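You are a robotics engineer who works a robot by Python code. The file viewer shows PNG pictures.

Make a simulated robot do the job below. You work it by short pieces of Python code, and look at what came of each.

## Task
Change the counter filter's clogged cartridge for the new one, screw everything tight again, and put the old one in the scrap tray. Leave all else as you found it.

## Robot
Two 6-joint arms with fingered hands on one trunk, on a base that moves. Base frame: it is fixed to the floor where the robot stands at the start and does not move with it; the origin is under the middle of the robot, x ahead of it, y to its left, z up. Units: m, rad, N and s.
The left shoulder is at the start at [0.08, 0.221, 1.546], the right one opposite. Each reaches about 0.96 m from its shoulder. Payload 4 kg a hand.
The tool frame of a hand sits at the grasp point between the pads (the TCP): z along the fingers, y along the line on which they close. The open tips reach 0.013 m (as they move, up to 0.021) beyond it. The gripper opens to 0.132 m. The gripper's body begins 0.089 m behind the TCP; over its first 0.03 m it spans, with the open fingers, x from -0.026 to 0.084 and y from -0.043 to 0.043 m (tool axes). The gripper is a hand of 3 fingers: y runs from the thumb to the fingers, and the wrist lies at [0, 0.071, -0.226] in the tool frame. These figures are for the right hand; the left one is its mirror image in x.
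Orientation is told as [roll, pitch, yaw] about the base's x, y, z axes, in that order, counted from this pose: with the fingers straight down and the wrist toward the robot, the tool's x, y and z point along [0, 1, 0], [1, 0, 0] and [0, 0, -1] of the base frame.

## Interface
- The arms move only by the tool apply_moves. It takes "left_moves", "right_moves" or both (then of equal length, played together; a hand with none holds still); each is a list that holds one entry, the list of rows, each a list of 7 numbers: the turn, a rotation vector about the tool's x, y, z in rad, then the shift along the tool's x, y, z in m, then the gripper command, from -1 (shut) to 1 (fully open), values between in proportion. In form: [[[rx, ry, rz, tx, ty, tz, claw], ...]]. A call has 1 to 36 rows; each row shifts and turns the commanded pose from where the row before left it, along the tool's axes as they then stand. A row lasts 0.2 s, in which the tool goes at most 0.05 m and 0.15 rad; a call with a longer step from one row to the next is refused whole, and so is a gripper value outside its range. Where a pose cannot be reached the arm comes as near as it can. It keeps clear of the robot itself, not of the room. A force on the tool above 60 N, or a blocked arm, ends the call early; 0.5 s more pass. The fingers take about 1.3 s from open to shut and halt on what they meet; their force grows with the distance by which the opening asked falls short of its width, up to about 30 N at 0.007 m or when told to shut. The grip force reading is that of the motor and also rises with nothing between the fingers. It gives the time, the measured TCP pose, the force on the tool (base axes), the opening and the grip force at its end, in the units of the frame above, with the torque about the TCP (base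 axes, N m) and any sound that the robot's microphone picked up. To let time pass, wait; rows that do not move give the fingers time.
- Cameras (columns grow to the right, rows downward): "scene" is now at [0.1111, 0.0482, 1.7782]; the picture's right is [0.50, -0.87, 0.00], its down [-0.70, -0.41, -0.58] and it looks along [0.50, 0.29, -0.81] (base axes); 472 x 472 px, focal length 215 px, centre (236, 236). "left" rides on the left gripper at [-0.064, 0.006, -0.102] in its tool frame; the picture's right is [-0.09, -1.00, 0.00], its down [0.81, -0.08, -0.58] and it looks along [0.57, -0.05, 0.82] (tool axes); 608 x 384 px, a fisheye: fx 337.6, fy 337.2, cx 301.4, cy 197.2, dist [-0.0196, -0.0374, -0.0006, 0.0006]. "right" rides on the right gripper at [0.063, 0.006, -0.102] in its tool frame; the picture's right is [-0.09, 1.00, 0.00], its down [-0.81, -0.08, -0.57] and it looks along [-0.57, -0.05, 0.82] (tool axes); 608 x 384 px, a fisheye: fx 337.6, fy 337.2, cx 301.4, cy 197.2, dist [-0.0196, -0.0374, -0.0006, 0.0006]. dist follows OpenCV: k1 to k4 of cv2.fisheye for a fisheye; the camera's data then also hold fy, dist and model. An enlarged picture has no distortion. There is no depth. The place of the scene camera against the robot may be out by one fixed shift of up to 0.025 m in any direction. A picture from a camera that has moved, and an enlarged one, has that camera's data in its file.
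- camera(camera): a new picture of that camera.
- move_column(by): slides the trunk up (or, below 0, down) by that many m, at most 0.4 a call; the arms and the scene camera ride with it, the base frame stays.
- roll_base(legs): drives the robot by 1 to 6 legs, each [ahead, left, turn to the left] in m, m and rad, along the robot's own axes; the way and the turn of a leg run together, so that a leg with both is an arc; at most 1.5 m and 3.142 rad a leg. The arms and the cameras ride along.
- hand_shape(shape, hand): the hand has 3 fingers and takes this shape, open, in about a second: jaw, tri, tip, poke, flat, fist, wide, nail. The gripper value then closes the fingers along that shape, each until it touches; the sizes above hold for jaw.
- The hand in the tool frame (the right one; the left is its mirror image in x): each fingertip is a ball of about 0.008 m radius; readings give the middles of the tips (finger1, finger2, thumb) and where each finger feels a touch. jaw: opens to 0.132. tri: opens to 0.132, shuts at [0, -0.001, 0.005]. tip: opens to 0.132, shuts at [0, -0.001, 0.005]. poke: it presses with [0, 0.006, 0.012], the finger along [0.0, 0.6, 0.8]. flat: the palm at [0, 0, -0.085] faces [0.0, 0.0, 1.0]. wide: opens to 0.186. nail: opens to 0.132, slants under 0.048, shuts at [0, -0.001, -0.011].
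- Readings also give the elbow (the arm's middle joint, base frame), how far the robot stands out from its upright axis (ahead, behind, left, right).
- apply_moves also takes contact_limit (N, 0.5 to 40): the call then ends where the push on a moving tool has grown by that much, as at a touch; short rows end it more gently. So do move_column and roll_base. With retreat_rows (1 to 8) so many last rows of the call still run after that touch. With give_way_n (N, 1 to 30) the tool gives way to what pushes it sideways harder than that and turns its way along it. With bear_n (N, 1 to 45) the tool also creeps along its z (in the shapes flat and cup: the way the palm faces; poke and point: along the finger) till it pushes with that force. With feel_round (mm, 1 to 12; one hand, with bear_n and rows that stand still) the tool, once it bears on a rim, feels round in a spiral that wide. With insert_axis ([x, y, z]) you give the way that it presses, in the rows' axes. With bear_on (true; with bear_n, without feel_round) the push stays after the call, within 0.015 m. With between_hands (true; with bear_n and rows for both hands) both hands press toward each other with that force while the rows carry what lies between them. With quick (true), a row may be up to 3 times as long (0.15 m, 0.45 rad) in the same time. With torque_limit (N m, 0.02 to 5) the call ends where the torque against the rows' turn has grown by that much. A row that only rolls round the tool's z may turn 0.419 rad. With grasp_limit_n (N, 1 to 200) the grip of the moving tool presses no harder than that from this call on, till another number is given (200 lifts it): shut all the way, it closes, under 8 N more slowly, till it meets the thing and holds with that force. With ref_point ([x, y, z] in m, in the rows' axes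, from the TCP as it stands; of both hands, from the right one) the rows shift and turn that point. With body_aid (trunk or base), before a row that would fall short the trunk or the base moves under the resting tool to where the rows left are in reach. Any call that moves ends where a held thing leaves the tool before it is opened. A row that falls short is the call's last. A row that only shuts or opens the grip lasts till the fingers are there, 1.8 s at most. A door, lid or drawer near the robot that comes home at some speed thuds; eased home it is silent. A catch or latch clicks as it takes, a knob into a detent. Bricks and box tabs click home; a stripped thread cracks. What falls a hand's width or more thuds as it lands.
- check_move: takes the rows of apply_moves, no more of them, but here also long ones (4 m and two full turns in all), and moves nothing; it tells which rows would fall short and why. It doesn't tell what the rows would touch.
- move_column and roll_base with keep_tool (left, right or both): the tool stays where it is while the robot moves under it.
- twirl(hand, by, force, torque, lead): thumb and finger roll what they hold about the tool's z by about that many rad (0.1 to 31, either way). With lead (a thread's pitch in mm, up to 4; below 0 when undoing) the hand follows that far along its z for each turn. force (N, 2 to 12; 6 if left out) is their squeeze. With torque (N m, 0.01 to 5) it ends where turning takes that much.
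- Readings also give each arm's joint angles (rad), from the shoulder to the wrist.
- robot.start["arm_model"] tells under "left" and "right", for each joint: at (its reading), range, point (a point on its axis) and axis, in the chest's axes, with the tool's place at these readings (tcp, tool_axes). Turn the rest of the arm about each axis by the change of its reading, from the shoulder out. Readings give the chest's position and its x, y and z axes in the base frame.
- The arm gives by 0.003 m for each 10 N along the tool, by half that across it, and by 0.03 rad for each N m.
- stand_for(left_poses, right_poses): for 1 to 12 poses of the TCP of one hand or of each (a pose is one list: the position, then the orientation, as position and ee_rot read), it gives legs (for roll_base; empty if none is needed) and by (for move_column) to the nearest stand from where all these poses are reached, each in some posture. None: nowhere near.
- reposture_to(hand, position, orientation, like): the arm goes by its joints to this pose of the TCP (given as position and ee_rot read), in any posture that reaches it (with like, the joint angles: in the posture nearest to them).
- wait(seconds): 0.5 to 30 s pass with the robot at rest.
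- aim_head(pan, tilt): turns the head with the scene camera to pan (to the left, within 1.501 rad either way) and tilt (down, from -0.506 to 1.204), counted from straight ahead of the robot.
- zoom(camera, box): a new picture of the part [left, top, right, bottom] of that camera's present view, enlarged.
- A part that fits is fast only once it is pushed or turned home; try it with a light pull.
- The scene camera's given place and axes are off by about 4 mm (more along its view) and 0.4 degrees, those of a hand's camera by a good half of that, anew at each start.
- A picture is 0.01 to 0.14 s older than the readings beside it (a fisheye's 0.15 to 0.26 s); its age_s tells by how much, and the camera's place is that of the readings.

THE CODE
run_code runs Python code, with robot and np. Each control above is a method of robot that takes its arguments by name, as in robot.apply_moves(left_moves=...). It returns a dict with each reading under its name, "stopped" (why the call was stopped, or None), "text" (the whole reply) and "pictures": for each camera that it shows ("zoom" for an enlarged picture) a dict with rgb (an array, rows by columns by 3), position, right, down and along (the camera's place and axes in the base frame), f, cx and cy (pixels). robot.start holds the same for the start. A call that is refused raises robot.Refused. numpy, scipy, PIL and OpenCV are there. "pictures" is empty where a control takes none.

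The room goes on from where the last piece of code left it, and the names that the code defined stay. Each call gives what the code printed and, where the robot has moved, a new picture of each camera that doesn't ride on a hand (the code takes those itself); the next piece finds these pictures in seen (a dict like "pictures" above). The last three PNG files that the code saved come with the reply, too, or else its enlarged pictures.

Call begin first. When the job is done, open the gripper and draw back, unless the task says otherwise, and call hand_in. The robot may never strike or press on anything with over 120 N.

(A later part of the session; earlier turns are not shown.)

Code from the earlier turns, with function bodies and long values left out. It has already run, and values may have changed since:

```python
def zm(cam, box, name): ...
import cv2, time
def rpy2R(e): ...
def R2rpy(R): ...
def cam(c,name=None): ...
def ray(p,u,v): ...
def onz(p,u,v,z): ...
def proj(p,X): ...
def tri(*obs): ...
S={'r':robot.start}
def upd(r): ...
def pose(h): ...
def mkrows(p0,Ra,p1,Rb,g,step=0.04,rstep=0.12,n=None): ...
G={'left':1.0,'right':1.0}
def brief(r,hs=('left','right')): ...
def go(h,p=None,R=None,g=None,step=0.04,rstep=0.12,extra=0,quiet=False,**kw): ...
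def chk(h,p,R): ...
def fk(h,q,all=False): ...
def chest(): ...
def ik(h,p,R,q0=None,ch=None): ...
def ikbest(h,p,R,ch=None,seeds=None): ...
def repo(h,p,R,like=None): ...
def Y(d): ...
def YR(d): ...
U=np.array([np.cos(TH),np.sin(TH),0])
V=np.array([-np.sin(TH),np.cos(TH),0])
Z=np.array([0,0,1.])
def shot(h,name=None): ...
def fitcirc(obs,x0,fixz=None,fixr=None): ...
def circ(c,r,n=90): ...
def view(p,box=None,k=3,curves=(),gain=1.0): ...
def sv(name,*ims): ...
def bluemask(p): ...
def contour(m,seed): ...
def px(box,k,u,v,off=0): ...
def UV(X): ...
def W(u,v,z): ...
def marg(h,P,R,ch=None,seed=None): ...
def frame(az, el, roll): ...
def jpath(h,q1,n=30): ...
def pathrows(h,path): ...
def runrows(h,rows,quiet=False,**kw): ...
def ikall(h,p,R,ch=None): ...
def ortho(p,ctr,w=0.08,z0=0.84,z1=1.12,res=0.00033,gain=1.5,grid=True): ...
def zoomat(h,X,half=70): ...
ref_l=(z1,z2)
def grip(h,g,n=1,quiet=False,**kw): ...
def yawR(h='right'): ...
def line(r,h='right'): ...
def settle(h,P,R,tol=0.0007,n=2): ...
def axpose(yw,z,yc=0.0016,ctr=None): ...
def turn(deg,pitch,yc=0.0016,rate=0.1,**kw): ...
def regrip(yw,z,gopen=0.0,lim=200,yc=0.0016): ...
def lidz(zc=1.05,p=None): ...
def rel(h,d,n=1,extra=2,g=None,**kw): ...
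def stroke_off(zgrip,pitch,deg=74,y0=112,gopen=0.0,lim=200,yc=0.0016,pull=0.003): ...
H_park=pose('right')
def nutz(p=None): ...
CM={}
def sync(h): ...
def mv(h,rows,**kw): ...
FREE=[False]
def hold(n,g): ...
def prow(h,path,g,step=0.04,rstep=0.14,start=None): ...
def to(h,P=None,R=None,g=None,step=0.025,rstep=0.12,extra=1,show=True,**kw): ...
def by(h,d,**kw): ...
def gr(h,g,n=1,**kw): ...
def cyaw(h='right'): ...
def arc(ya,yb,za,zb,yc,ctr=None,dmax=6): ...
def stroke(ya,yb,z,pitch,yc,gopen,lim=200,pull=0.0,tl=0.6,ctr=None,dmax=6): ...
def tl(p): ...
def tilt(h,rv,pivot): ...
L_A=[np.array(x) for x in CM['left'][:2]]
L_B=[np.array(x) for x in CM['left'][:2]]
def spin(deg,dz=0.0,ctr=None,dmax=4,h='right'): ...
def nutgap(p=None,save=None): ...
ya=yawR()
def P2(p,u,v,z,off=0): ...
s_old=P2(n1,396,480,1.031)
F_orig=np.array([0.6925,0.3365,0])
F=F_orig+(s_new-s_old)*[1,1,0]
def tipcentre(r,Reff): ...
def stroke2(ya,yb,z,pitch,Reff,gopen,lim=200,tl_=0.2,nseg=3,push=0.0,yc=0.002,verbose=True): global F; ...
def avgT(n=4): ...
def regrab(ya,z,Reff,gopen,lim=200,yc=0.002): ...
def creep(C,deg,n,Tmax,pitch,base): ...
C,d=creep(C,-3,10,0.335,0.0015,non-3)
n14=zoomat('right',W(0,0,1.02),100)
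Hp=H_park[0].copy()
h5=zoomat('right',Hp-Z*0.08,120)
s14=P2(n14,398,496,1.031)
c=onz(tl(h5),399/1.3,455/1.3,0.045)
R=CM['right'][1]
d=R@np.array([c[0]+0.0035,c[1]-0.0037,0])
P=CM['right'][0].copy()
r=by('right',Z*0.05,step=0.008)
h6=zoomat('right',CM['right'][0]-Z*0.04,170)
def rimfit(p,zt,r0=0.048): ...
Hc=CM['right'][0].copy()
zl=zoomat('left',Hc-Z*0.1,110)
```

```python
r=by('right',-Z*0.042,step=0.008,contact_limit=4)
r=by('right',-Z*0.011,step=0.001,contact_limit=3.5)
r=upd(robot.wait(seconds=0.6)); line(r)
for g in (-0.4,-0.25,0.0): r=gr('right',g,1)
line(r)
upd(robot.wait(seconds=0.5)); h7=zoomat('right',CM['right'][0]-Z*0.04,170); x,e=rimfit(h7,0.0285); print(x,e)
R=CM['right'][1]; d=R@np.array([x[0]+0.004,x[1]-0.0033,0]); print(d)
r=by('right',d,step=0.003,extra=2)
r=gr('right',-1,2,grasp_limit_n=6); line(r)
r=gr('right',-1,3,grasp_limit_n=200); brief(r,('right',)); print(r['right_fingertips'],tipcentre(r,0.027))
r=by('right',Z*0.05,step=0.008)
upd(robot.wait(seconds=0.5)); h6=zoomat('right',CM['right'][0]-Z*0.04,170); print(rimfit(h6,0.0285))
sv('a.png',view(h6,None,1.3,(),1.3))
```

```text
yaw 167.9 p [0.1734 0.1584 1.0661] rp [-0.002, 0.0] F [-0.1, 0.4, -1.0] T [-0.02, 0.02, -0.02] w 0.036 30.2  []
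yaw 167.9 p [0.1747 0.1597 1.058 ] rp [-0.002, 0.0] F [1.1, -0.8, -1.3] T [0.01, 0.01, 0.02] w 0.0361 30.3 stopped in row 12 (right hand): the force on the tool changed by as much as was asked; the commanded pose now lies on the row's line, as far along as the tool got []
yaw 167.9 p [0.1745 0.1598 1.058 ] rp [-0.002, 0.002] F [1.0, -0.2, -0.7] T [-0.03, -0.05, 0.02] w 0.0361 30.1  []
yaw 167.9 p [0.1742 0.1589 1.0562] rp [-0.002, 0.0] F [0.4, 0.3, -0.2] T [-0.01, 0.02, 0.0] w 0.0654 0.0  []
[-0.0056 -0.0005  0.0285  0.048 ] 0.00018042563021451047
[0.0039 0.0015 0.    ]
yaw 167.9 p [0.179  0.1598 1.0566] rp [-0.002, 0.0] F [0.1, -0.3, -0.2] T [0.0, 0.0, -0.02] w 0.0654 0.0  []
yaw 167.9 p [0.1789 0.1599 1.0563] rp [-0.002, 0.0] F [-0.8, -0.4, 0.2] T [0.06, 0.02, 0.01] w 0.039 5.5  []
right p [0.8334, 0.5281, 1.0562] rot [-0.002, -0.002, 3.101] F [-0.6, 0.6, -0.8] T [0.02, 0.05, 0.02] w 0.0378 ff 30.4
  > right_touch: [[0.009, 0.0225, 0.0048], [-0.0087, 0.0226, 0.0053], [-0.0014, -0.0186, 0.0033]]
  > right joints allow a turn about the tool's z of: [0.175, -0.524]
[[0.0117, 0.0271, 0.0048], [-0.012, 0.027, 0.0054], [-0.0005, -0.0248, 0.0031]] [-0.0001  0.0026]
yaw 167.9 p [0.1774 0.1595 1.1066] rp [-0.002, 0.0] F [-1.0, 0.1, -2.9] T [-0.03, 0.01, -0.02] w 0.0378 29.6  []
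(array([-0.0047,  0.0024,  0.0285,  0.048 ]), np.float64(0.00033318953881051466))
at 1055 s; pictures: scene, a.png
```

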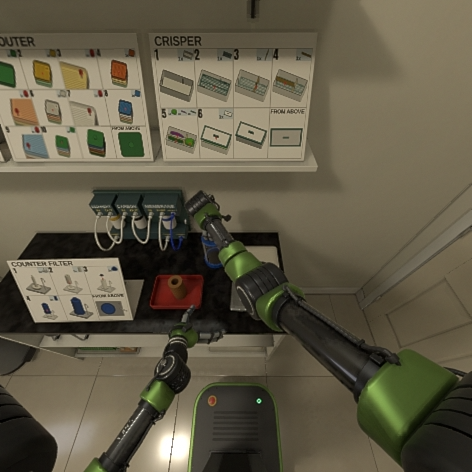

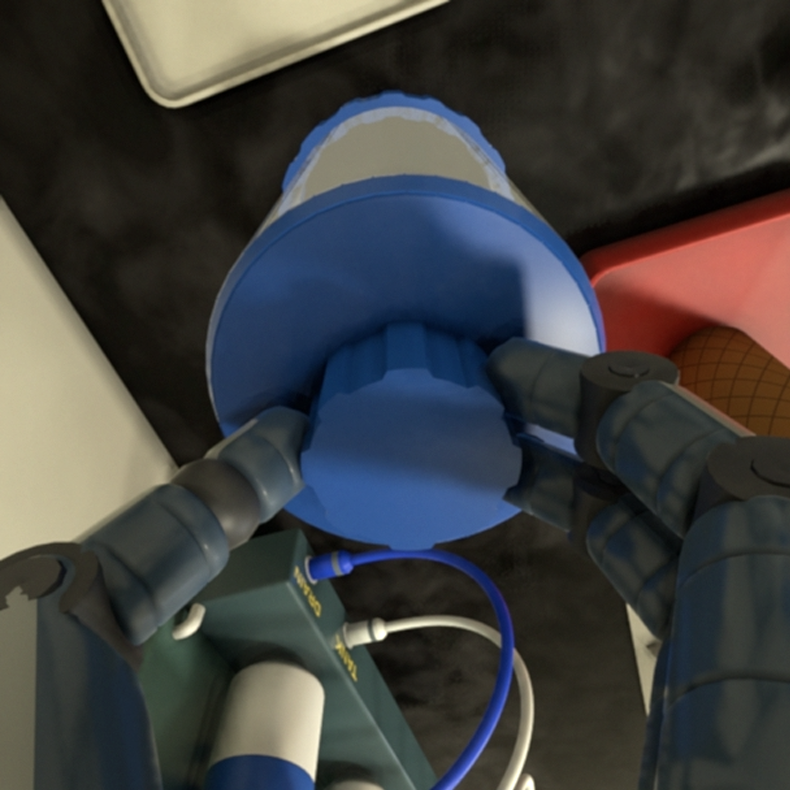

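```python
F=np.array([0.6855,0.3415,0]); FREE[0]=True
r=to('right',W(0.015,0.15,1.11),YR(168),step=0.02)
r=to('right',W(0.01,0.145,1.266),YR(168),step=0.02)
r=to('right',*axpose(168,1.266,0.0022),step=0.015,extra=3)
zl=zoomat('left',W(0,0,1.07),130)
sv('a.png',ortho(zl,F,0.08,0.95,1.2,0.0003))
```

```text
yaw 167.9 p [0.0139 0.1487 1.1086] rp [-0.002, 0.0] F [-0.4, 0.0, -2.1] T [0.02, -0.02, 0.03] w 0.0377 30.3  []
yaw 167.9 p [0.0096 0.1441 1.2646] rp [-0.002, 0.0] F [1.1, -0.6, -1.7] T [-0.01, 0.04, -0.03] w 0.0377 30.2  []
yaw 167.9 p [ 0.0001 -0.0016  1.2652] rp [-0.002, 0.0] F [0.8, 1.2, -2.3] T [-0.02, 0.03, 0.02] w 0.0377 30.5  []
at 1063 s; pictures: scene, a.png
```

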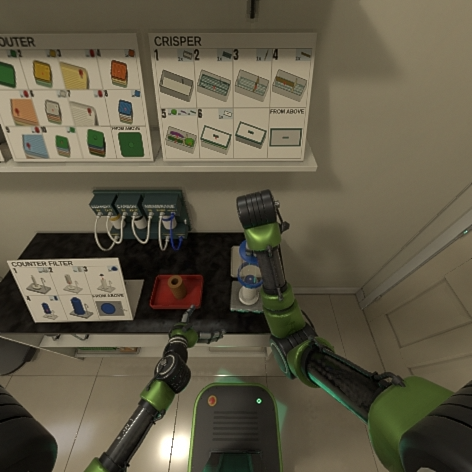

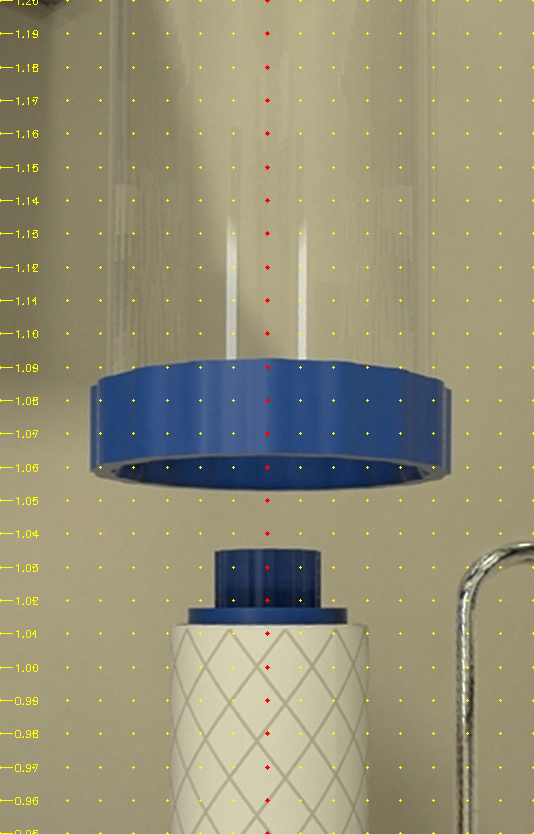

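```python
r=to('right',*axpose(168,1.16,0.0022),step=0.006,contact_limit=3.5)
if not r['stopped']:
    r=to('right',*axpose(184,1.135,0.0022),step=0.006,rstep=0.05)
    r=to('right',*axpose(184,1.103,0.0022),step=0.004,extra=3,contact_limit=3.5)
def twoview(z=0.97,half=125,w=0.075,z0=0.84,z1=1.11,res=0.00025):
    upd(robot.wait(seconds=0.5)); pa=zoomat('left',W(0,0,z),half)
    to('left',L_B[0],L_B[1],step=0.02,rstep=0.06,extra=3,show=False)
    upd(robot.wait(seconds=0.5)); pb=zoomat('left',W(0,0,z),half)
    to('left',L_A[0],L_A[1],step=0.02,rstep=0.06,extra=3,show=False)
    sv('a.png',ortho(pa,F,w,z0,z1,res),ortho(pb,F,w,z0,z1,res)); return pa,pb
pa,pb=twoview()
```

```text
yaw 167.9 p [ 0.0015 -0.0024  1.1576] rp [-0.002, 0.0] F [-0.7, -0.4, -2.5] T [-0.01, -0.04, 0.02] w 0.0375 29.9  []
yaw 183.8 p [ 0.0024 -0.0005  1.1341] rp [-0.001, 0.004] F [-0.7, -1.2, -2.8] T [-0.03, 0.03, 0.02] w 0.0375 29.7  []
yaw 184.2 p [ 0.0017 -0.0023  1.1027] rp [0.0, 0.003] F [-0.2, 0.2, -2.5] T [0.02, -0.03, 0.03] w 0.0375 29.6  []
at 1076 s; pictures: scene, a.png
```

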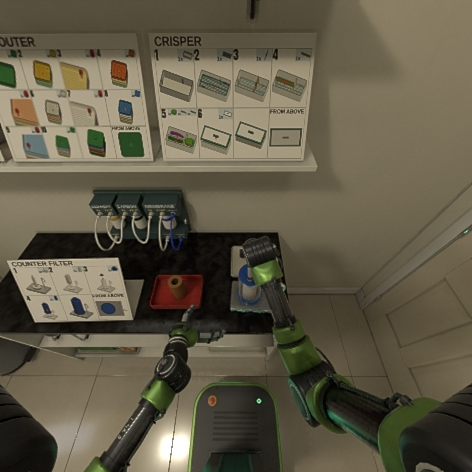

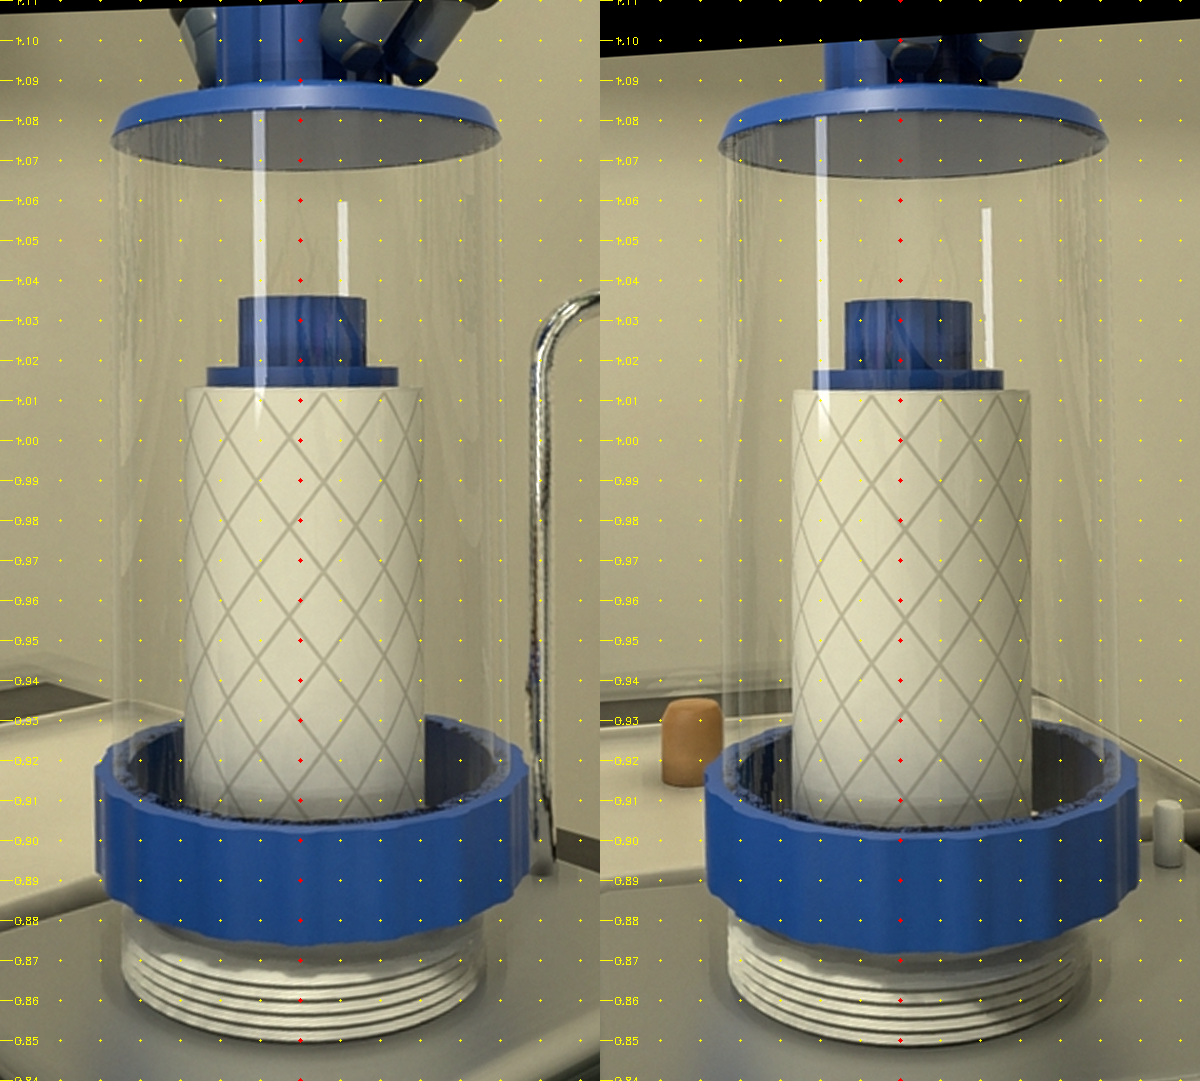

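```python
FREE[0]=False
dl=-0.0009*U+0.00225*V
P,R=tilt('right',-np.cross(Z,dl)/0.175,CM['right'][0]-Z*0.028)
r=to('right',P-0.0001*U+0.0015*V,R,extra=3)
pa,pb=twoview()
```

```text
yaw 184.2 p [0.0022 0.0007 1.1009] rp [-0.015, 0.004] F [-0.1, -0.9, -2.7] T [-0.02, -0.01, -0.02] w 0.0373 30.0  []
at 1082 s; pictures: scene, a.png
```

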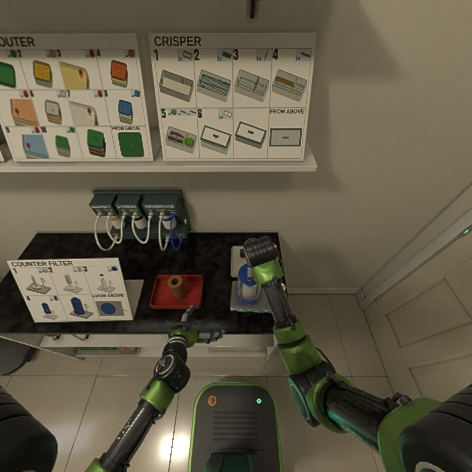

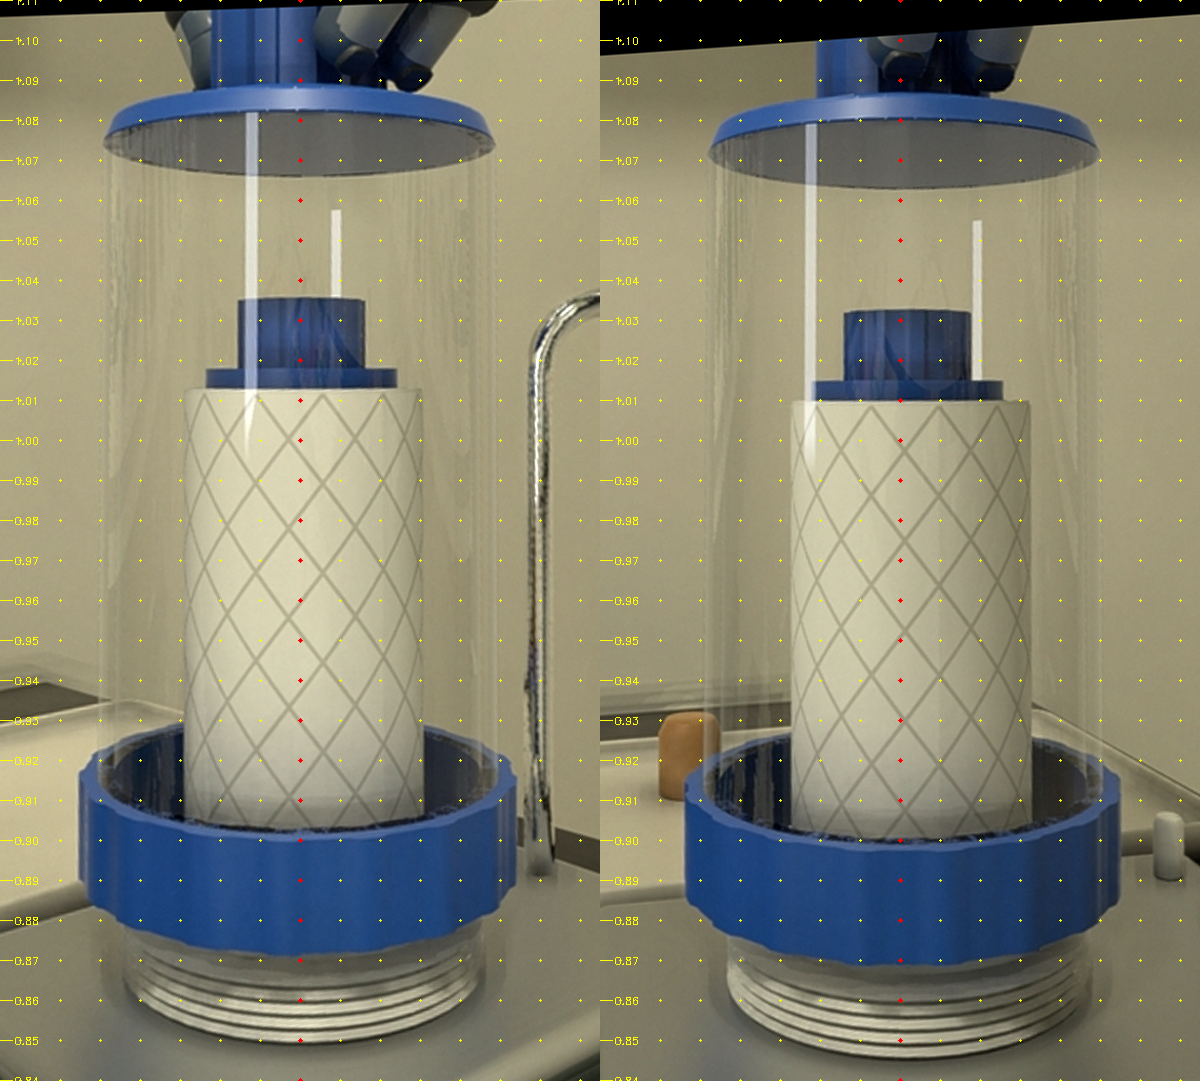

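```python
r=by('right',-0.0013*V,extra=1)
for i in range(14):
    r=by('right',-Z*0.0015,extra=4)
    if r['right_force'][2]>2.0: break
print(lidz(1.06))
pa=zoomat('left',W(0,0,0.97),125); sv('a.png',ortho(pa,F,0.075,0.84,1.11,0.00025))
```

```text
yaw 184.2 p [ 0.003  -0.001   1.1009] rp [-0.015, 0.004] F [-0.4, -1.0, -2.2] T [-0.01, -0.01, 0.01] w 0.0373 30.2  []
yaw 184.2 p [ 0.0014 -0.0006  1.1005] rp [-0.015, 0.004] F [-0.2, -0.2, -2.0] T [0.0, -0.02, 0.01] w 0.0373 30.2  []
yaw 184.2 p [0.001  0.0001 1.0992] rp [-0.015, 0.004] F [-0.1, -0.3, -2.5] T [-0.03, -0.02, -0.02] w 0.0373 29.9  []
yaw 184.2 p [ 0.0015 -0.0007  1.0976] rp [-0.015, 0.004] F [-0.3, 0.0, -2.6] T [0.0, -0.02, 0.01] w 0.0373 30.1  []
yaw 184.2 p [ 0.0009 -0.0005  1.0959] rp [-0.015, 0.004] F [0.5, -0.2, -2.0] T [-0.01, 0.04, -0.02] w 0.0373 30.4  []
yaw 184.2 p [ 0.0022 -0.0007  1.095 ] rp [-0.015, 0.004] F [0.0, -0.4, -2.3] T [0.02, 0.03, 0.04] w 0.0373 30.5  []
yaw 184.2 p [0.0022 0.     1.0928] rp [-0.015, 0.004] F [-0.5, -0.6, -2.3] T [0.02, 0.0, -0.03] w 0.0373 29.8  []
yaw 184.2 p [ 0.0033 -0.0003  1.0909] rp [-0.015, 0.004] F [-0.9, 0.3, -2.1] T [0.01, -0.01, 0.03] w 0.0373 30.0  []
yaw 184.2 p [0.0021 0.0002 1.0893] rp [-0.015, 0.004] F [0.2, -0.2, -2.1] T [-0.01, -0.01, 0.0] w 0.0373 29.9  []
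yaw 184.2 p [0.0017 0.0005 1.0869] rp [-0.015, 0.004] F [0.5, -0.4, -2.0] T [-0.01, 0.01, 0.0] w 0.0373 30.3  []
yaw 184.2 p [0.0033 0.0009 1.0862] rp [-0.015, 0.005] F [2.7, -1.4, -2.2] T [-0.06, 0.04, 0.03] w 0.0373 29.4  []
yaw 184.2 p [0.0032 0.0009 1.0861] rp [-0.015, 0.005] F [2.0, -0.8, 0.5] T [0.04, 0.02, -0.02] w 0.0374 30.4  []
yaw 184.2 p [0.0032 0.0009 1.0859] rp [-0.015, 0.005] F [1.6, -1.2, 1.7] T [-0.03, 0.0, 0.04] w 0.0374 29.9  []
yaw 184.3 p [0.0032 0.0009 1.0858] rp [-0.016, 0.006] F [2.0, -1.1, 5.5] T [-0.03, 0.04, -0.03] w 0.0374 30.1  []
lid z 1.0600 s -0.0009
at 1097 s; pictures: scene, a.png
```

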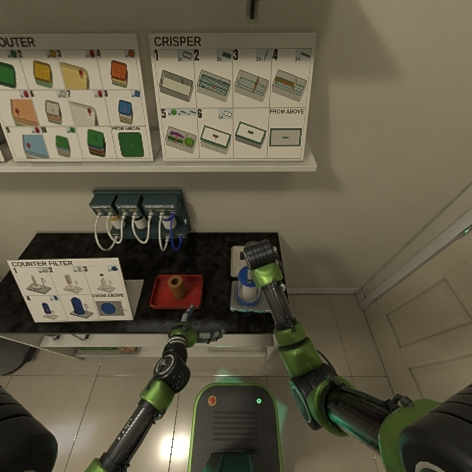

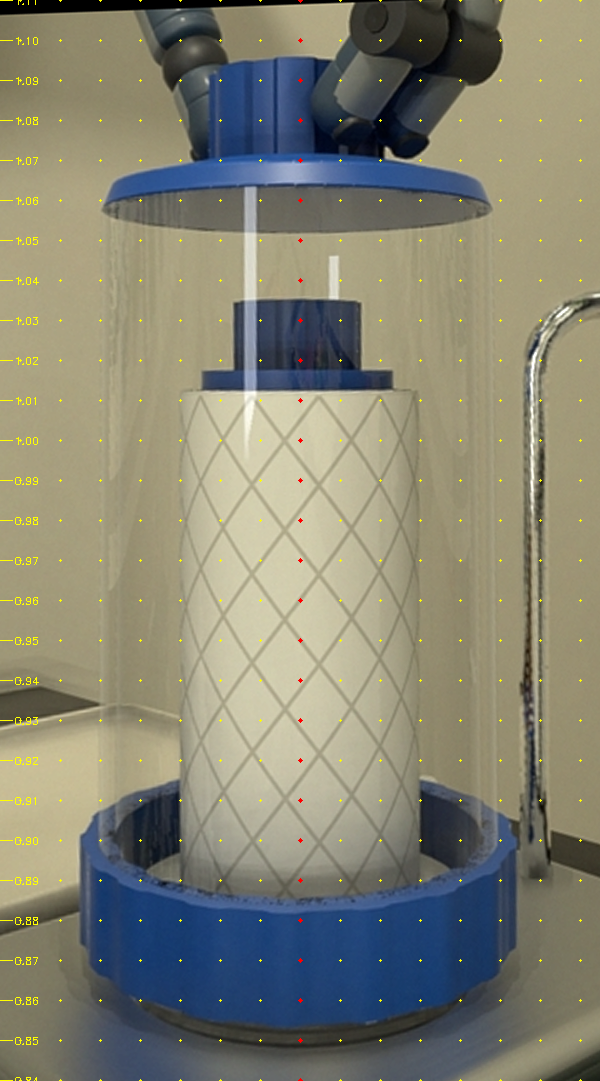

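```python
def lidrel(p=None):
    if p is None: p=zoomat('left',W(0,0,1.035),52)
    res=0.0001; z1_=1.075; im=ortho(p,F,0.06,1.0,z1_,res,1.0,False).astype(float)
    bl=(im[...,2]-im[...,0])>12
    wd=np.array([(np.where(b)[0].max()-np.where(b)[0].min()) if b.any() else 0 for b in bl])
    k=np.where(wd>=wd.max()-4)[0]; xs=np.where(bl[int(k.mean())])[0]; sl=(xs.max()+xs.min())/2
    fl=np.where((wd>440)&(wd<520)&(np.arange(len(wd))>500))[0]
    xs=np.where(bl[int(fl.mean())])[0]; sn=(xs.max()+xs.min())/2
    return 'lid over flange top %.4f, s rel %.4f, nut s %.4f'%((fl.min()-k.mean())*res,(sl-sn)*res,sn*res-0.06)
try: print('as found',lidrel(ref_l[1]))
except Exception as e: print(e)
print(lidrel())
r=S['r']; c=tipcentre(r,0.027); C=CM['right'][0]+CM['right'][1]@np.array([0,0.0024,0.005]); C[2]=0; print(c,C,F)
r=by('right',[0.0004,-0.0002,0],extra=2); C=C+[0.0004,-0.0002,0]
hon=0; ya=yawR()
for i in range(4):
    r=mv('right',prow('right',spin(-18.5,-0.00016,C,4),-1)+hold(3,-1),torque_limit=0.3); line(r); print(lidrel())
    if r['stopped']: break
    f=np.array(r['right_force'])
    if np.hypot(f[0],f[1])>1.5:
        d=np.array([f[0],f[1],0])*0.0002; by('right',d,show=False,extra=0); C=C+d
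hon+=ya-yawR(); print(hon,C)
pa=zoomat('left',W(0,0,0.97),125); sv('a.png',ortho(pa,F,0.075,0.84,1.11,0.00025))
```

```text
code95:9: RuntimeWarning: Mean of empty slice.
  xs=np.where(bl[int(fl.mean())])[0]; sn=(xs.max()+xs.min())/2
numpy/_core/_methods.py:144: RuntimeWarning: invalid value encountered in scalar divide
  ret = ret.dtype.type(ret / rcount)
cannot convert float NaN to integer
Traceback (most recent call last):
  File "code95", line 13, in <module>
    print(lidrel())
          ~~~~~~^^
  File "code95", line 9, in lidrel
    xs=np.where(bl[int(fl.mean())])[0]; sn=(xs.max()+xs.min())/2
                   ~~~^^^^^^^^^^^
ValueError: cannot convert float NaN to integer
at 1097 s; pictures: 1176_zoom.png
```

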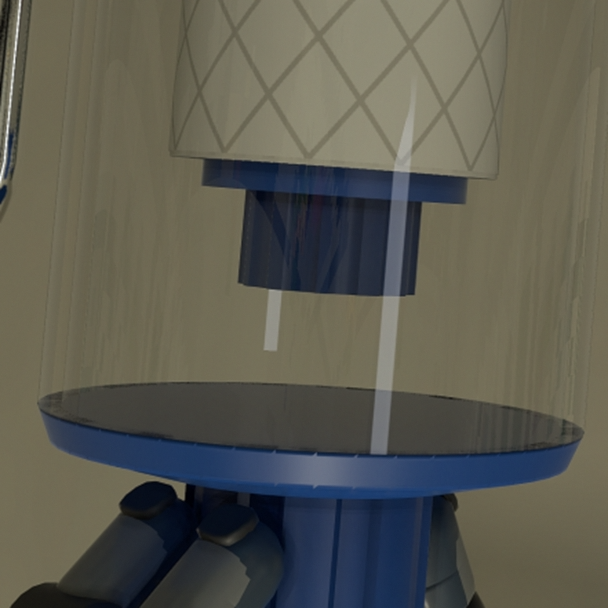

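```python
def lidrel(p=None):
  try:
    if p is None: p=zoomat('left',W(0,0,1.035),52)
    res=0.0001; z1_=1.075; im=cv2.GaussianBlur(ortho(p,F,0.06,1.0,z1_,res,1.0,False).astype(float),(0,0),1.5)
    bl=(im[...,2]-im[...,0])>12
    wd=np.array([(np.where(b)[0].max()-np.where(b)[0].min()) if b.any() else 0 for b in bl])
    k=np.where(wd>=wd.max()-4)[0]; xs=np.where(bl[int(k.mean())])[0]; sl=(xs.max()+xs.min())/2
    b2=(im[...,2]-im[...,0])>-8; b2[:,:250]=0; b2[:,950:]=0
    n2_=b2.sum(1); fl=np.where((n2_>390)&(np.arange(len(wd))>520))[0]
    xs=np.where(b2[int(fl.mean())])[0]; sn=(xs.max()+xs.min())/2
    return 'lid over flange top %.4f, s rel %.4f, nut s %.4f'%((fl.min()-k.mean())*res,(sl-sn)*res,sn*res-0.06)
  except Exception as e: return 'measure failed'
print('as found',lidrel(ref_l[1])); print(lidrel())
r=S['r']; c=tipcentre(r,0.027); C=CM['right'][0]+CM['right'][1]@np.array([0,0.0024,0.005]); C[2]=0; print(c,C,F)
r=by('right',[0.0004,-0.0002,0],extra=2); C=C+[0.0004,-0.0002,0]
hon=0; ya=yawR()
for i in range(4):
    r=mv('right',prow('right',spin(-18.5,-0.00016,C,4),-1)+hold(3,-1),torque_limit=0.3); line(r); print(lidrel())
    if r['stopped']: break
    f=np.array(r['right_force'])
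    if np.hypot(f[0],f[1])>1.5:
        d=np.array([f[0],f[1],0])*0.0002; by('right',d,show=False,extra=0); C=C+d
hon+=ya-yawR(); print(hon,C)
pa=zoomat('left',W(0,0,0.97),125); sv('a.png',ortho(pa,F,0.075,0.84,1.11,0.00025))
```

```text
as found lid over flange top 0.0321, s rel 0.0002, nut s 0.0011
lid over flange top 0.0423, s rel -0.0001, nut s -0.0009
[-0.      0.0012] [0.6853 0.3409 0.    ] [0.6855 0.3415 0.    ]
yaw 184.3 p [0.0032 0.0009 1.0858] rp [-0.016, 0.006] F [2.0, -1.2, 3.5] T [-0.04, 0.02, -0.02] w 0.0374 29.8  []
yaw 165.8 p [ 0.0026 -0.002   1.086 ] rp [-0.02, 0.004] F [-0.9, -0.2, 4.9] T [0.0, 0.04, 0.05] w 0.0372 30.1  []
lid over flange top 0.0422, s rel -0.0001, nut s -0.0007
yaw 147.2 p [ 0.0021 -0.0023  1.0858] rp [-0.018, 0.001] F [0.1, 0.8, 4.9] T [0.02, 0.04, 0.06] w 0.0372 30.0  []
lid over flange top 0.0420, s rel -0.0001, nut s -0.0006
yaw 128.6 p [ 0.0013 -0.0012  1.0845] rp [-0.023, -0.001] F [-1.2, 1.3, 4.2] T [0.01, 0.03, 0.07] w 0.0373 30.4  []
lid over flange top 0.0416, s rel -0.0001, nut s 0.0002
yaw 110.3 p [-0.0003 -0.0024  1.0856] rp [-0.016, -0.007] F [-0.9, 1.6, 3.1] T [-0.08, -0.04, 0.06] w 0.0373 29.9  []
lid over flange top 0.0415, s rel 0.0000, nut s 0.0003
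74.09406022971923 [0.6853 0.3413 0.    ]
at 1105 s; pictures: scene, a.png
```

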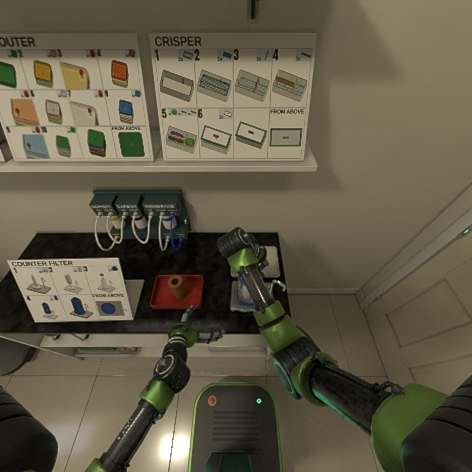

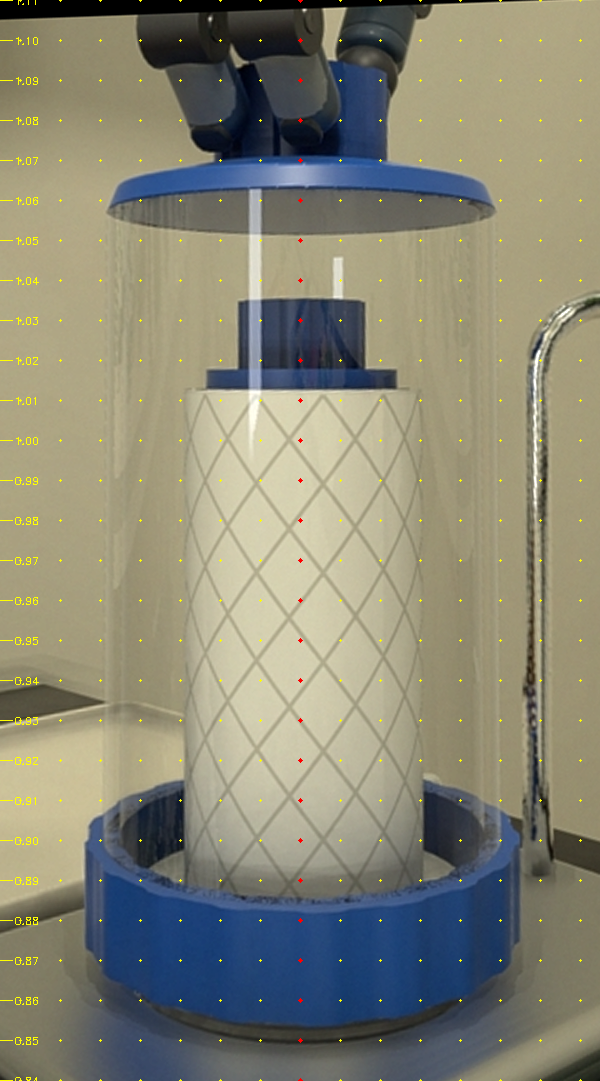

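```python
for i in range(6):
    z=1.0785+0.0032*(1080-hon)/360
    hon-=stroke2(186,112,z,0.0032,0.027,0.0,20,0.25,3); print('total',round(hon),lidrel())
    if S['r']['stopped']: break
pa=zoomat('left',W(0,0,0.97),125); sv('a.png',ortho(pa,F,0.075,0.84,1.11,0.00025))
```

```text
c [-0.4272  0.0903] w 0.0376 F [[1.4, 1.8, 0.0], [-2.0, -1.9, 0.2], [-2.1, -0.1, -0.3]] Tz [0.03, 0.07, 0.03] axis [0.6861 0.3419]
total 148 lid over flange top 0.0409, s rel 0.0000, nut s 0.0007
c [-0.493   2.2588] w 0.0364 F [[2.1, 1.3, -0.2], [2.8, -1.1, 0.2], [-0.2, 0.1, -1.8]] Tz [0.06, 0.05, 0.04] axis [0.6864 0.3421]
total 222 lid over flange top 0.0403, s rel -0.0001, nut s 0.0036
c [-0.4326  2.6101] w 0.0364 F [[-1.4, 1.5, -4.3], [1.8, -1.0, 0.0], [1.7, 0.8, -4.1]] Tz [0.04, 0.04, 0.07] axis [0.6862 0.3424]
total 296 lid over flange top 0.0396, s rel 0.0000, nut s 0.0035
c [0.4982 2.3655] w 0.0361 F [[0.0, 1.6, 0.1], [2.5, -1.4, 0.0], [-1.1, -1.2, -0.3]] Tz [0.04, 0.05, 0.07] axis [0.6864 0.3421]
total 370 lid over flange top 0.0389, s rel 0.0000, nut s 0.0034
c [1.0658 3.2864] w 0.0358 F [[-1.1, 0.8, 0.6], [-0.3, 0.5, 0.3], [2.3, 1.7, -0.6]] Tz [-0.01, 0.04, 0.09] axis [0.6862 0.3416]
total 443 lid over flange top 0.0385, s rel -0.0001, nut s 0.0029
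c [-1.28    2.4849] w 0.0373 F [[2.6, -1.2, 0.2], [-0.4, -2.6, 0.1], [0.7, 1.3, -0.6]] Tz [0.07, 0.08, 0.06] axis [0.686  0.3418]
total 517 lid over flange top 0.0378, s rel 0.0000, nut s 0.0032
at 1186 s; pictures: scene, a.png
```

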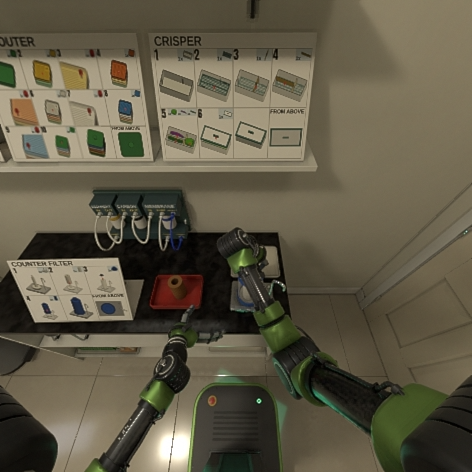

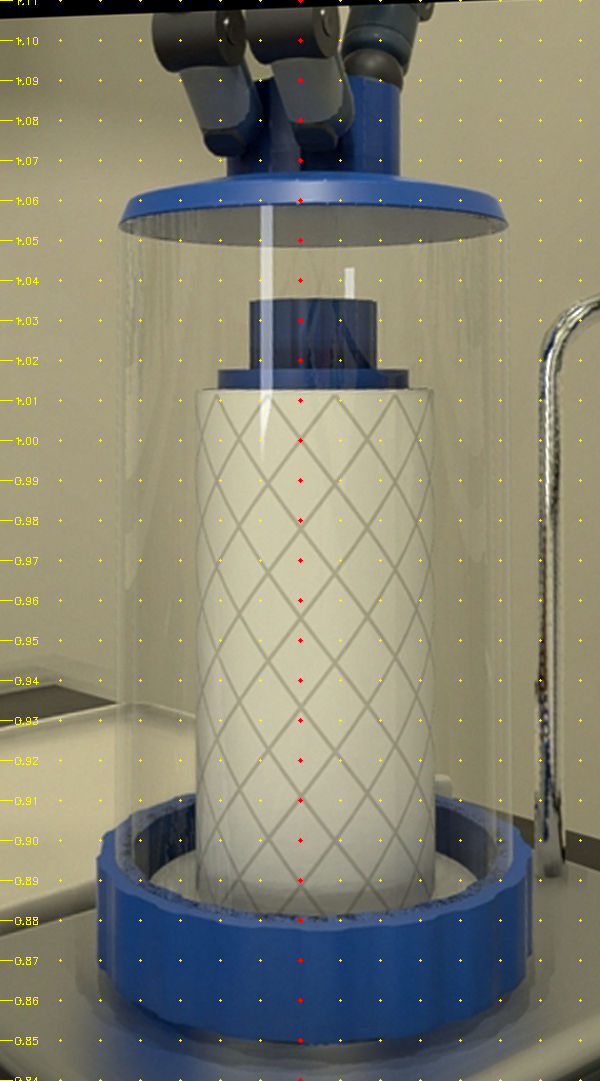

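```python
for i in range(6):
    z=1.0782+0.0032*(1080-hon)/360
    hon-=stroke2(186,112,z,0.0032,0.027,0.0,20,0.2,3); print('total',round(hon),lidrel())
    if S['r']['stopped']: break
pa=zoomat('left',W(0,0,0.95),135); sv('a.png',ortho(pa,F,0.12,0.79,1.10,0.0003))
```

```text
c [-0.7076  2.9835] w 0.037 F [[-0.5, -1.1, -0.1], [2.3, -1.0, -2.4], [2.0, 0.6, -0.7]] Tz [0.04, 0.06, 0.06] axis [0.686  0.3421]
total 591 lid over flange top 0.0370, s rel 0.0001, nut s 0.0033
c [0.6091 2.7071] w 0.037 F [[-0.6, -2.4, 0.6], [-1.3, -2.1, -0.4], [1.7, 1.4, -1.0]] Tz [0.04, 0.04, 0.05] axis [0.6858 0.3414]
total 665 lid over flange top 0.0365, s rel 0.0000, nut s 0.0025
c [2.0487 1.7708] w 0.0358 F [[-1.8, -2.9, -0.2], [-3.2, -0.5, 0.3], [-2.5, 2.5, 0.7]] Tz [0.04, 0.06, 0.02] axis [0.6854 0.3404]
total 739 lid over flange top 0.0358, s rel -0.0001, nut s 0.0014
c [-0.8192  1.1535] w 0.0365 F [[0.1, -0.9, 0.4], [-0.5, 0.7, 0.0], [-1.5, 0.5, -0.9]] Tz [0.03, 0.08, 0.07] axis [0.6856 0.341 ]
total 813 lid over flange top 0.0353, s rel -0.0001, nut s 0.0019
c [-1.6735  0.7465] w 0.0368 F [[1.3, -0.5, -3.2], [1.0, 0.9, -4.6], [3.1, -1.3, -2.7]] Tz [0.04, 0.04, 0.05] axis [0.6863 0.3418]
total 887 lid over flange top 0.0346, s rel -0.0001, nut s 0.0032
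c [-0.805   2.4769] w 0.0373 F [[0.1, -1.4, -1.5], [1.3, -1.3, -1.4], [-0.3, -2.9, 0.1]] Tz [0.05, 0.06, 0.06] axis [0.6861 0.3418]
total 961 lid over flange top 0.0340, s rel 0.0000, nut s 0.0027
at 1267 s; pictures: scene, a.png
```

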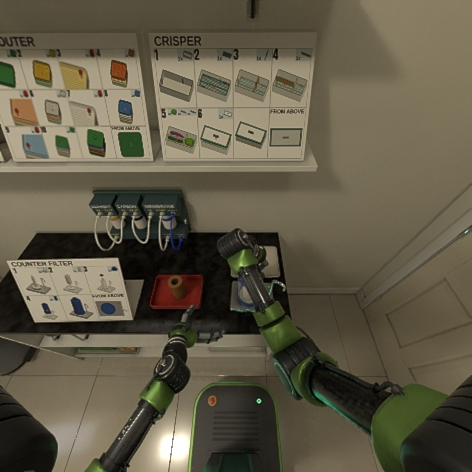

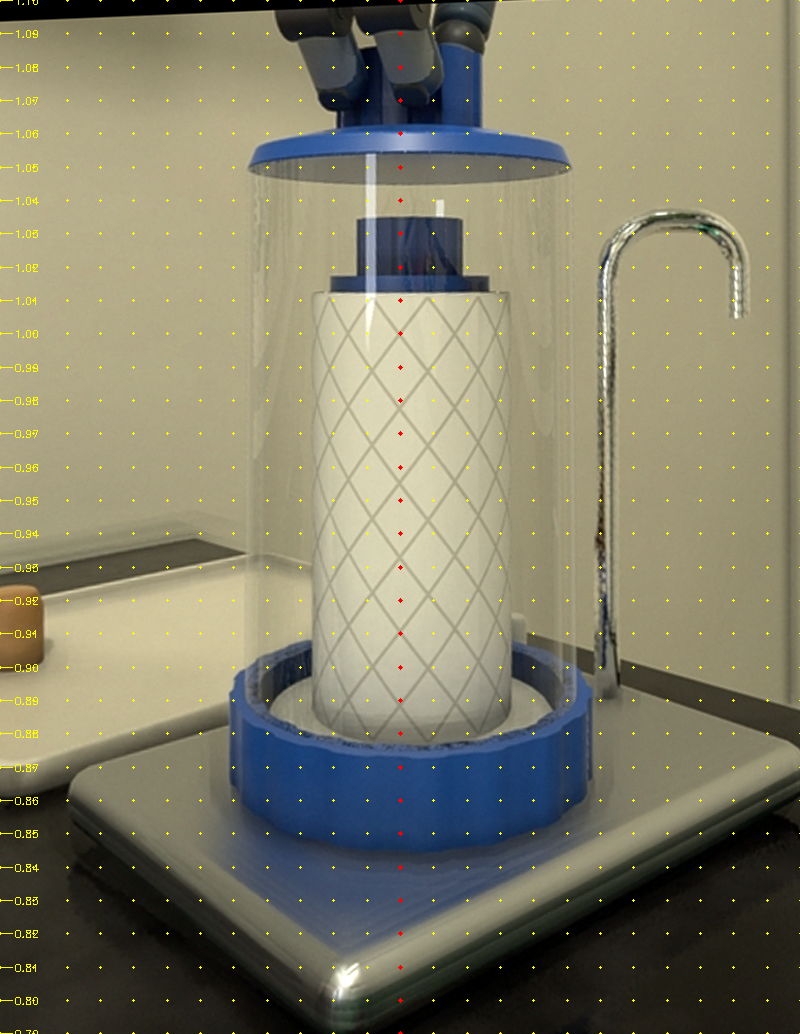

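```python
z=1.0782+0.0032*(1080-hon)/360
hon-=stroke2(186,118,z,0.0032,0.027,0.0,20,0.2,3); print('total',round(hon),lidrel())
r=gr('right',0.0,2)
r=upd(robot.hand_shape(shape='poke',hand='left')); brief(r,('left',)); print(r['left_fingertips'])
pl=shot('left'); zS=zm('scene',[150,290,250,390],'b.png'); sv('a.png',view(pl,None,1.5,(),1.3)[::-1,::-1])
```

```text
c [-0.0957  1.8616] w 0.0367 F [[3.2, 0.8, -0.2], [-1.9, 0.4, 0.0], [-0.3, -2.1, 0.6]] Tz [0.05, 0.07, 0.05] axis [0.6862 0.3418]
total 1028 lid over flange top 0.0333, s rel 0.0000, nut s 0.0030
left p [0.509, 0.4806, 0.9996] rot [0.872, -0.003, -2.092] F [-0.3, -0.1, -0.1] T [0.02, -0.01, 0.02] w 0.0 ff 0.1
[[-0.0123, 0.0127, -0.0204], [0.0122, 0.0138, -0.0211], [-0.0003, 0.0256, -0.0117]]
at 1285 s; pictures: scene, b.png, a.png
```

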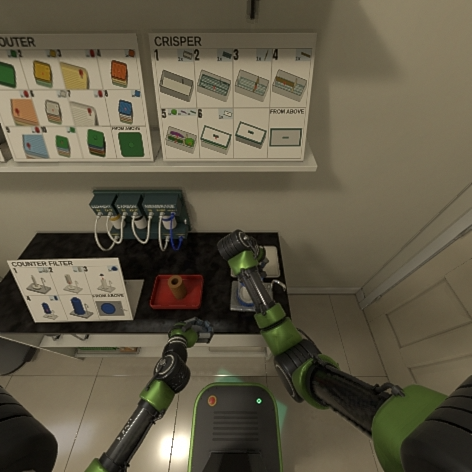

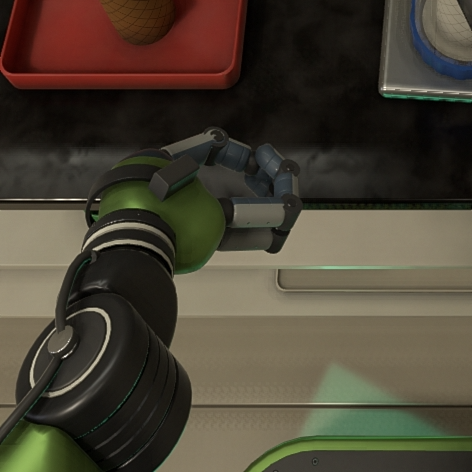

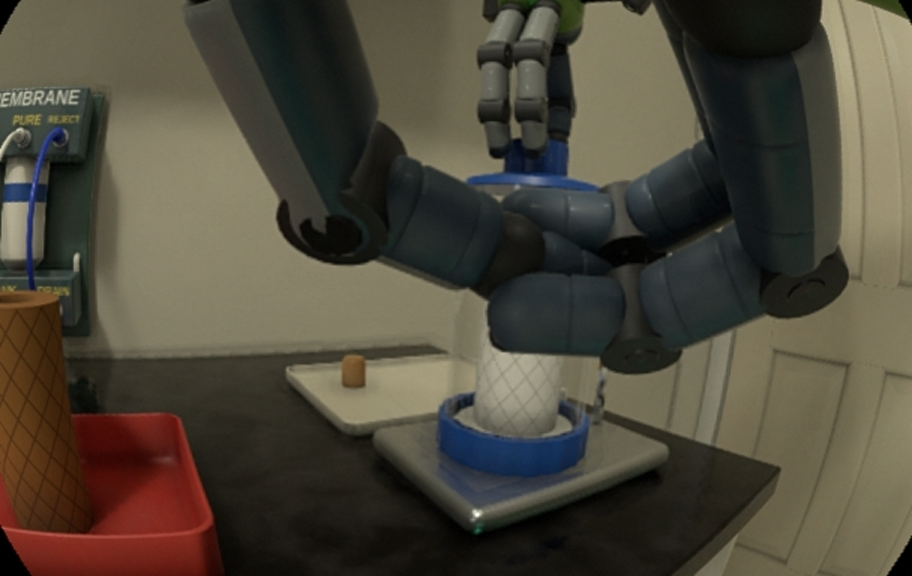

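```python
r=gr('left',1.0,4); print('poke',r['left_fingertips'])
r=upd(robot.hand_shape(shape='jaw',hand='left')); print('jaw',r['left_fingertips'])
r=upd(robot.hand_shape(shape='tip',hand='left')); print('tip open',r['left_fingertips'])
r=gr('left',-1.0,3); print('tip shut',r['left_fingertips'],r['left_finger_force'])
pl=shot('left'); zS=zm('scene',[150,290,250,390],'b.png'); sv('a.png',view(pl,None,1.5,(),1.3)[::-1,::-1])
```

```text
poke [[-0.0123, 0.0127, -0.0204], [0.0122, 0.0138, -0.0211], [0.0, 0.026, -0.0134]]
jaw [[-0.0111, 0.0685, 0.0068], [0.0128, 0.068, 0.0065], [0.0003, -0.0707, 0.0055]]
tip open [[-0.0119, 0.074, 0.0054], [0.0118, 0.0745, 0.0057], [0.0005, -0.0752, 0.0042]]
tip shut [[-0.0121, 0.0012, 0.0029], [0.0126, 0.0015, 0.0027], [-0.0004, 0.0034, -0.0003]] 30.0
at 1293 s; pictures: scene, b.png, a.png
```

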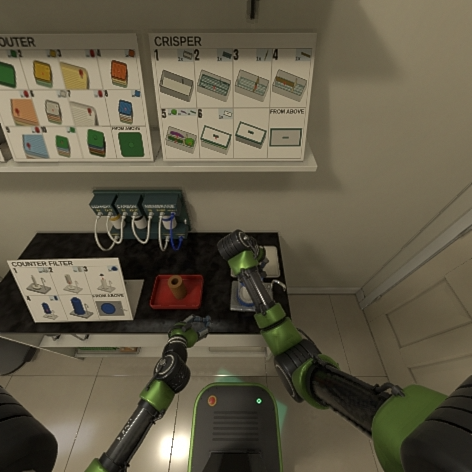

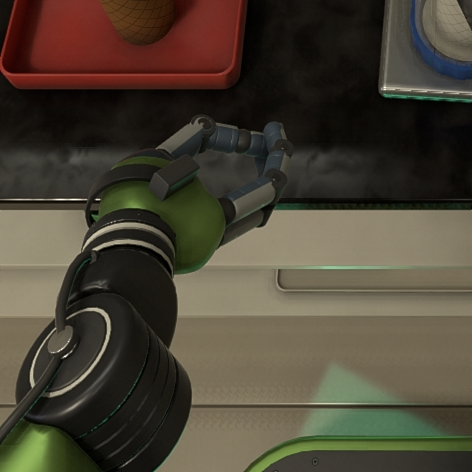

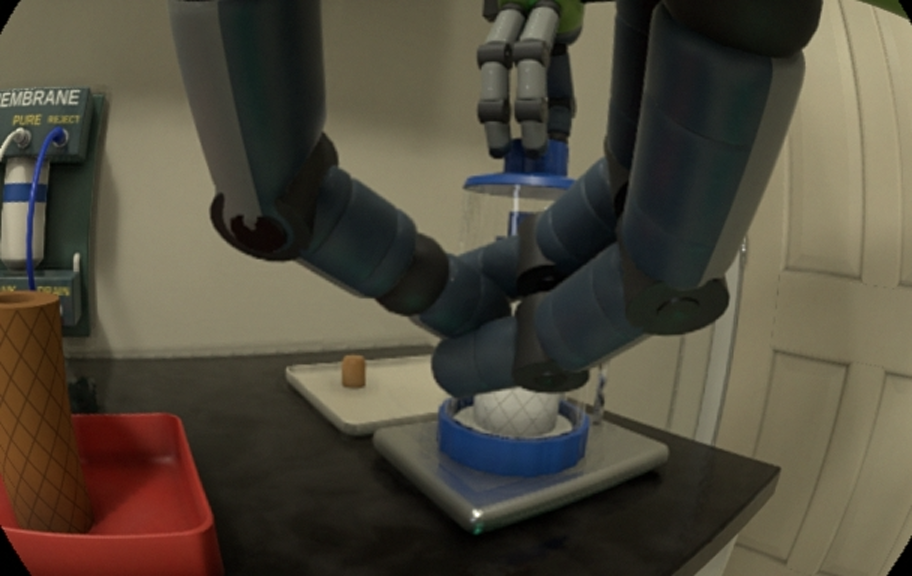

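```python
r=gr('left',1.0,2); r=upd(robot.hand_shape(shape='jaw',hand='left')); G['left']=1.0
Fk=F.copy(); F=np.array([0.6925,0.336,0]); print('as found',lidrel(ref_l[1])); F=Fk
print('now',lidrel())
C=regrab(186,1.0775,0.027,0.0)
r=by('right',-Z*0.003,step=0.001,extra=3)
pl0=zoomat('left',W(0,0,0.88),100)
C,d=creep(C,-6,11,0.33,0.0032,hon); hon+=d; print(lidrel())
pl1=zoomat('left',W(0,0,0.88),100)
def redcyan(p,q):
    a=ortho(p,F,0.13,0.78,0.95,0.00025,1.5,False); b=ortho(q,F,0.13,0.78,0.95,0.00025,1.5,False)
    m=a.copy(); m[...,0]=b[...,1]; m[...,2]=a[...,1]; return m
sv('a.png',redcyan(pl0,pl1))
```

```text
as found lid over flange top 0.0330, s rel 0.0002, nut s 0.0005
now lid over flange top 0.0334, s rel 0.0001, nut s 0.0030
centre [-0.0517  2.5789] 0.0373
yaw 186.0 p [0.0032 0.0009 1.0798] rp [0.003, -0.004] F [1.3, -0.8, 2.9] T [-0.03, 0.08, -0.03] w 0.0373 30.4  []
at 1034 Tz 0.057 (axis 0.048) F [ 1.7 -2.   3.2] w 0.0373 30.3  []
at 1040 Tz 0.073 (axis 0.062) F [-0.1 -3.2  2.6] w 0.0373 29.5  []
at 1046 Tz 0.053 (axis 0.049) F [ 1.6 -0.8  2.9] w 0.0373 30.3  []
at 1052 Tz 0.037 (axis 0.033) F [ 1.5 -0.8  3.5] w 0.0374 29.9  []
at 1058 Tz 0.050 (axis 0.050) F [-1.  -0.4  3.2] w 0.0375 29.7  []
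at 1064 Tz 0.123 (axis 0.125) F [-0.9  0.4  3.3] w 0.0375 30.1  []
at 1070 Tz 0.223 (axis 0.225) F [-1.1  0.   3.5] w 0.0375 30.1  []
at 1076 Tz 0.310 (axis 0.310) F [-0.5  0.3  1.6] w 0.0375 30.0  []
at 1082 Tz 0.390 (axis 0.394) F [-1.4  2.   1.1] w 0.0375 29.8  []
lid over flange top 0.0329, s rel -0.0001, nut s 0.0031
at 1329 s; pictures: scene, a.png
```

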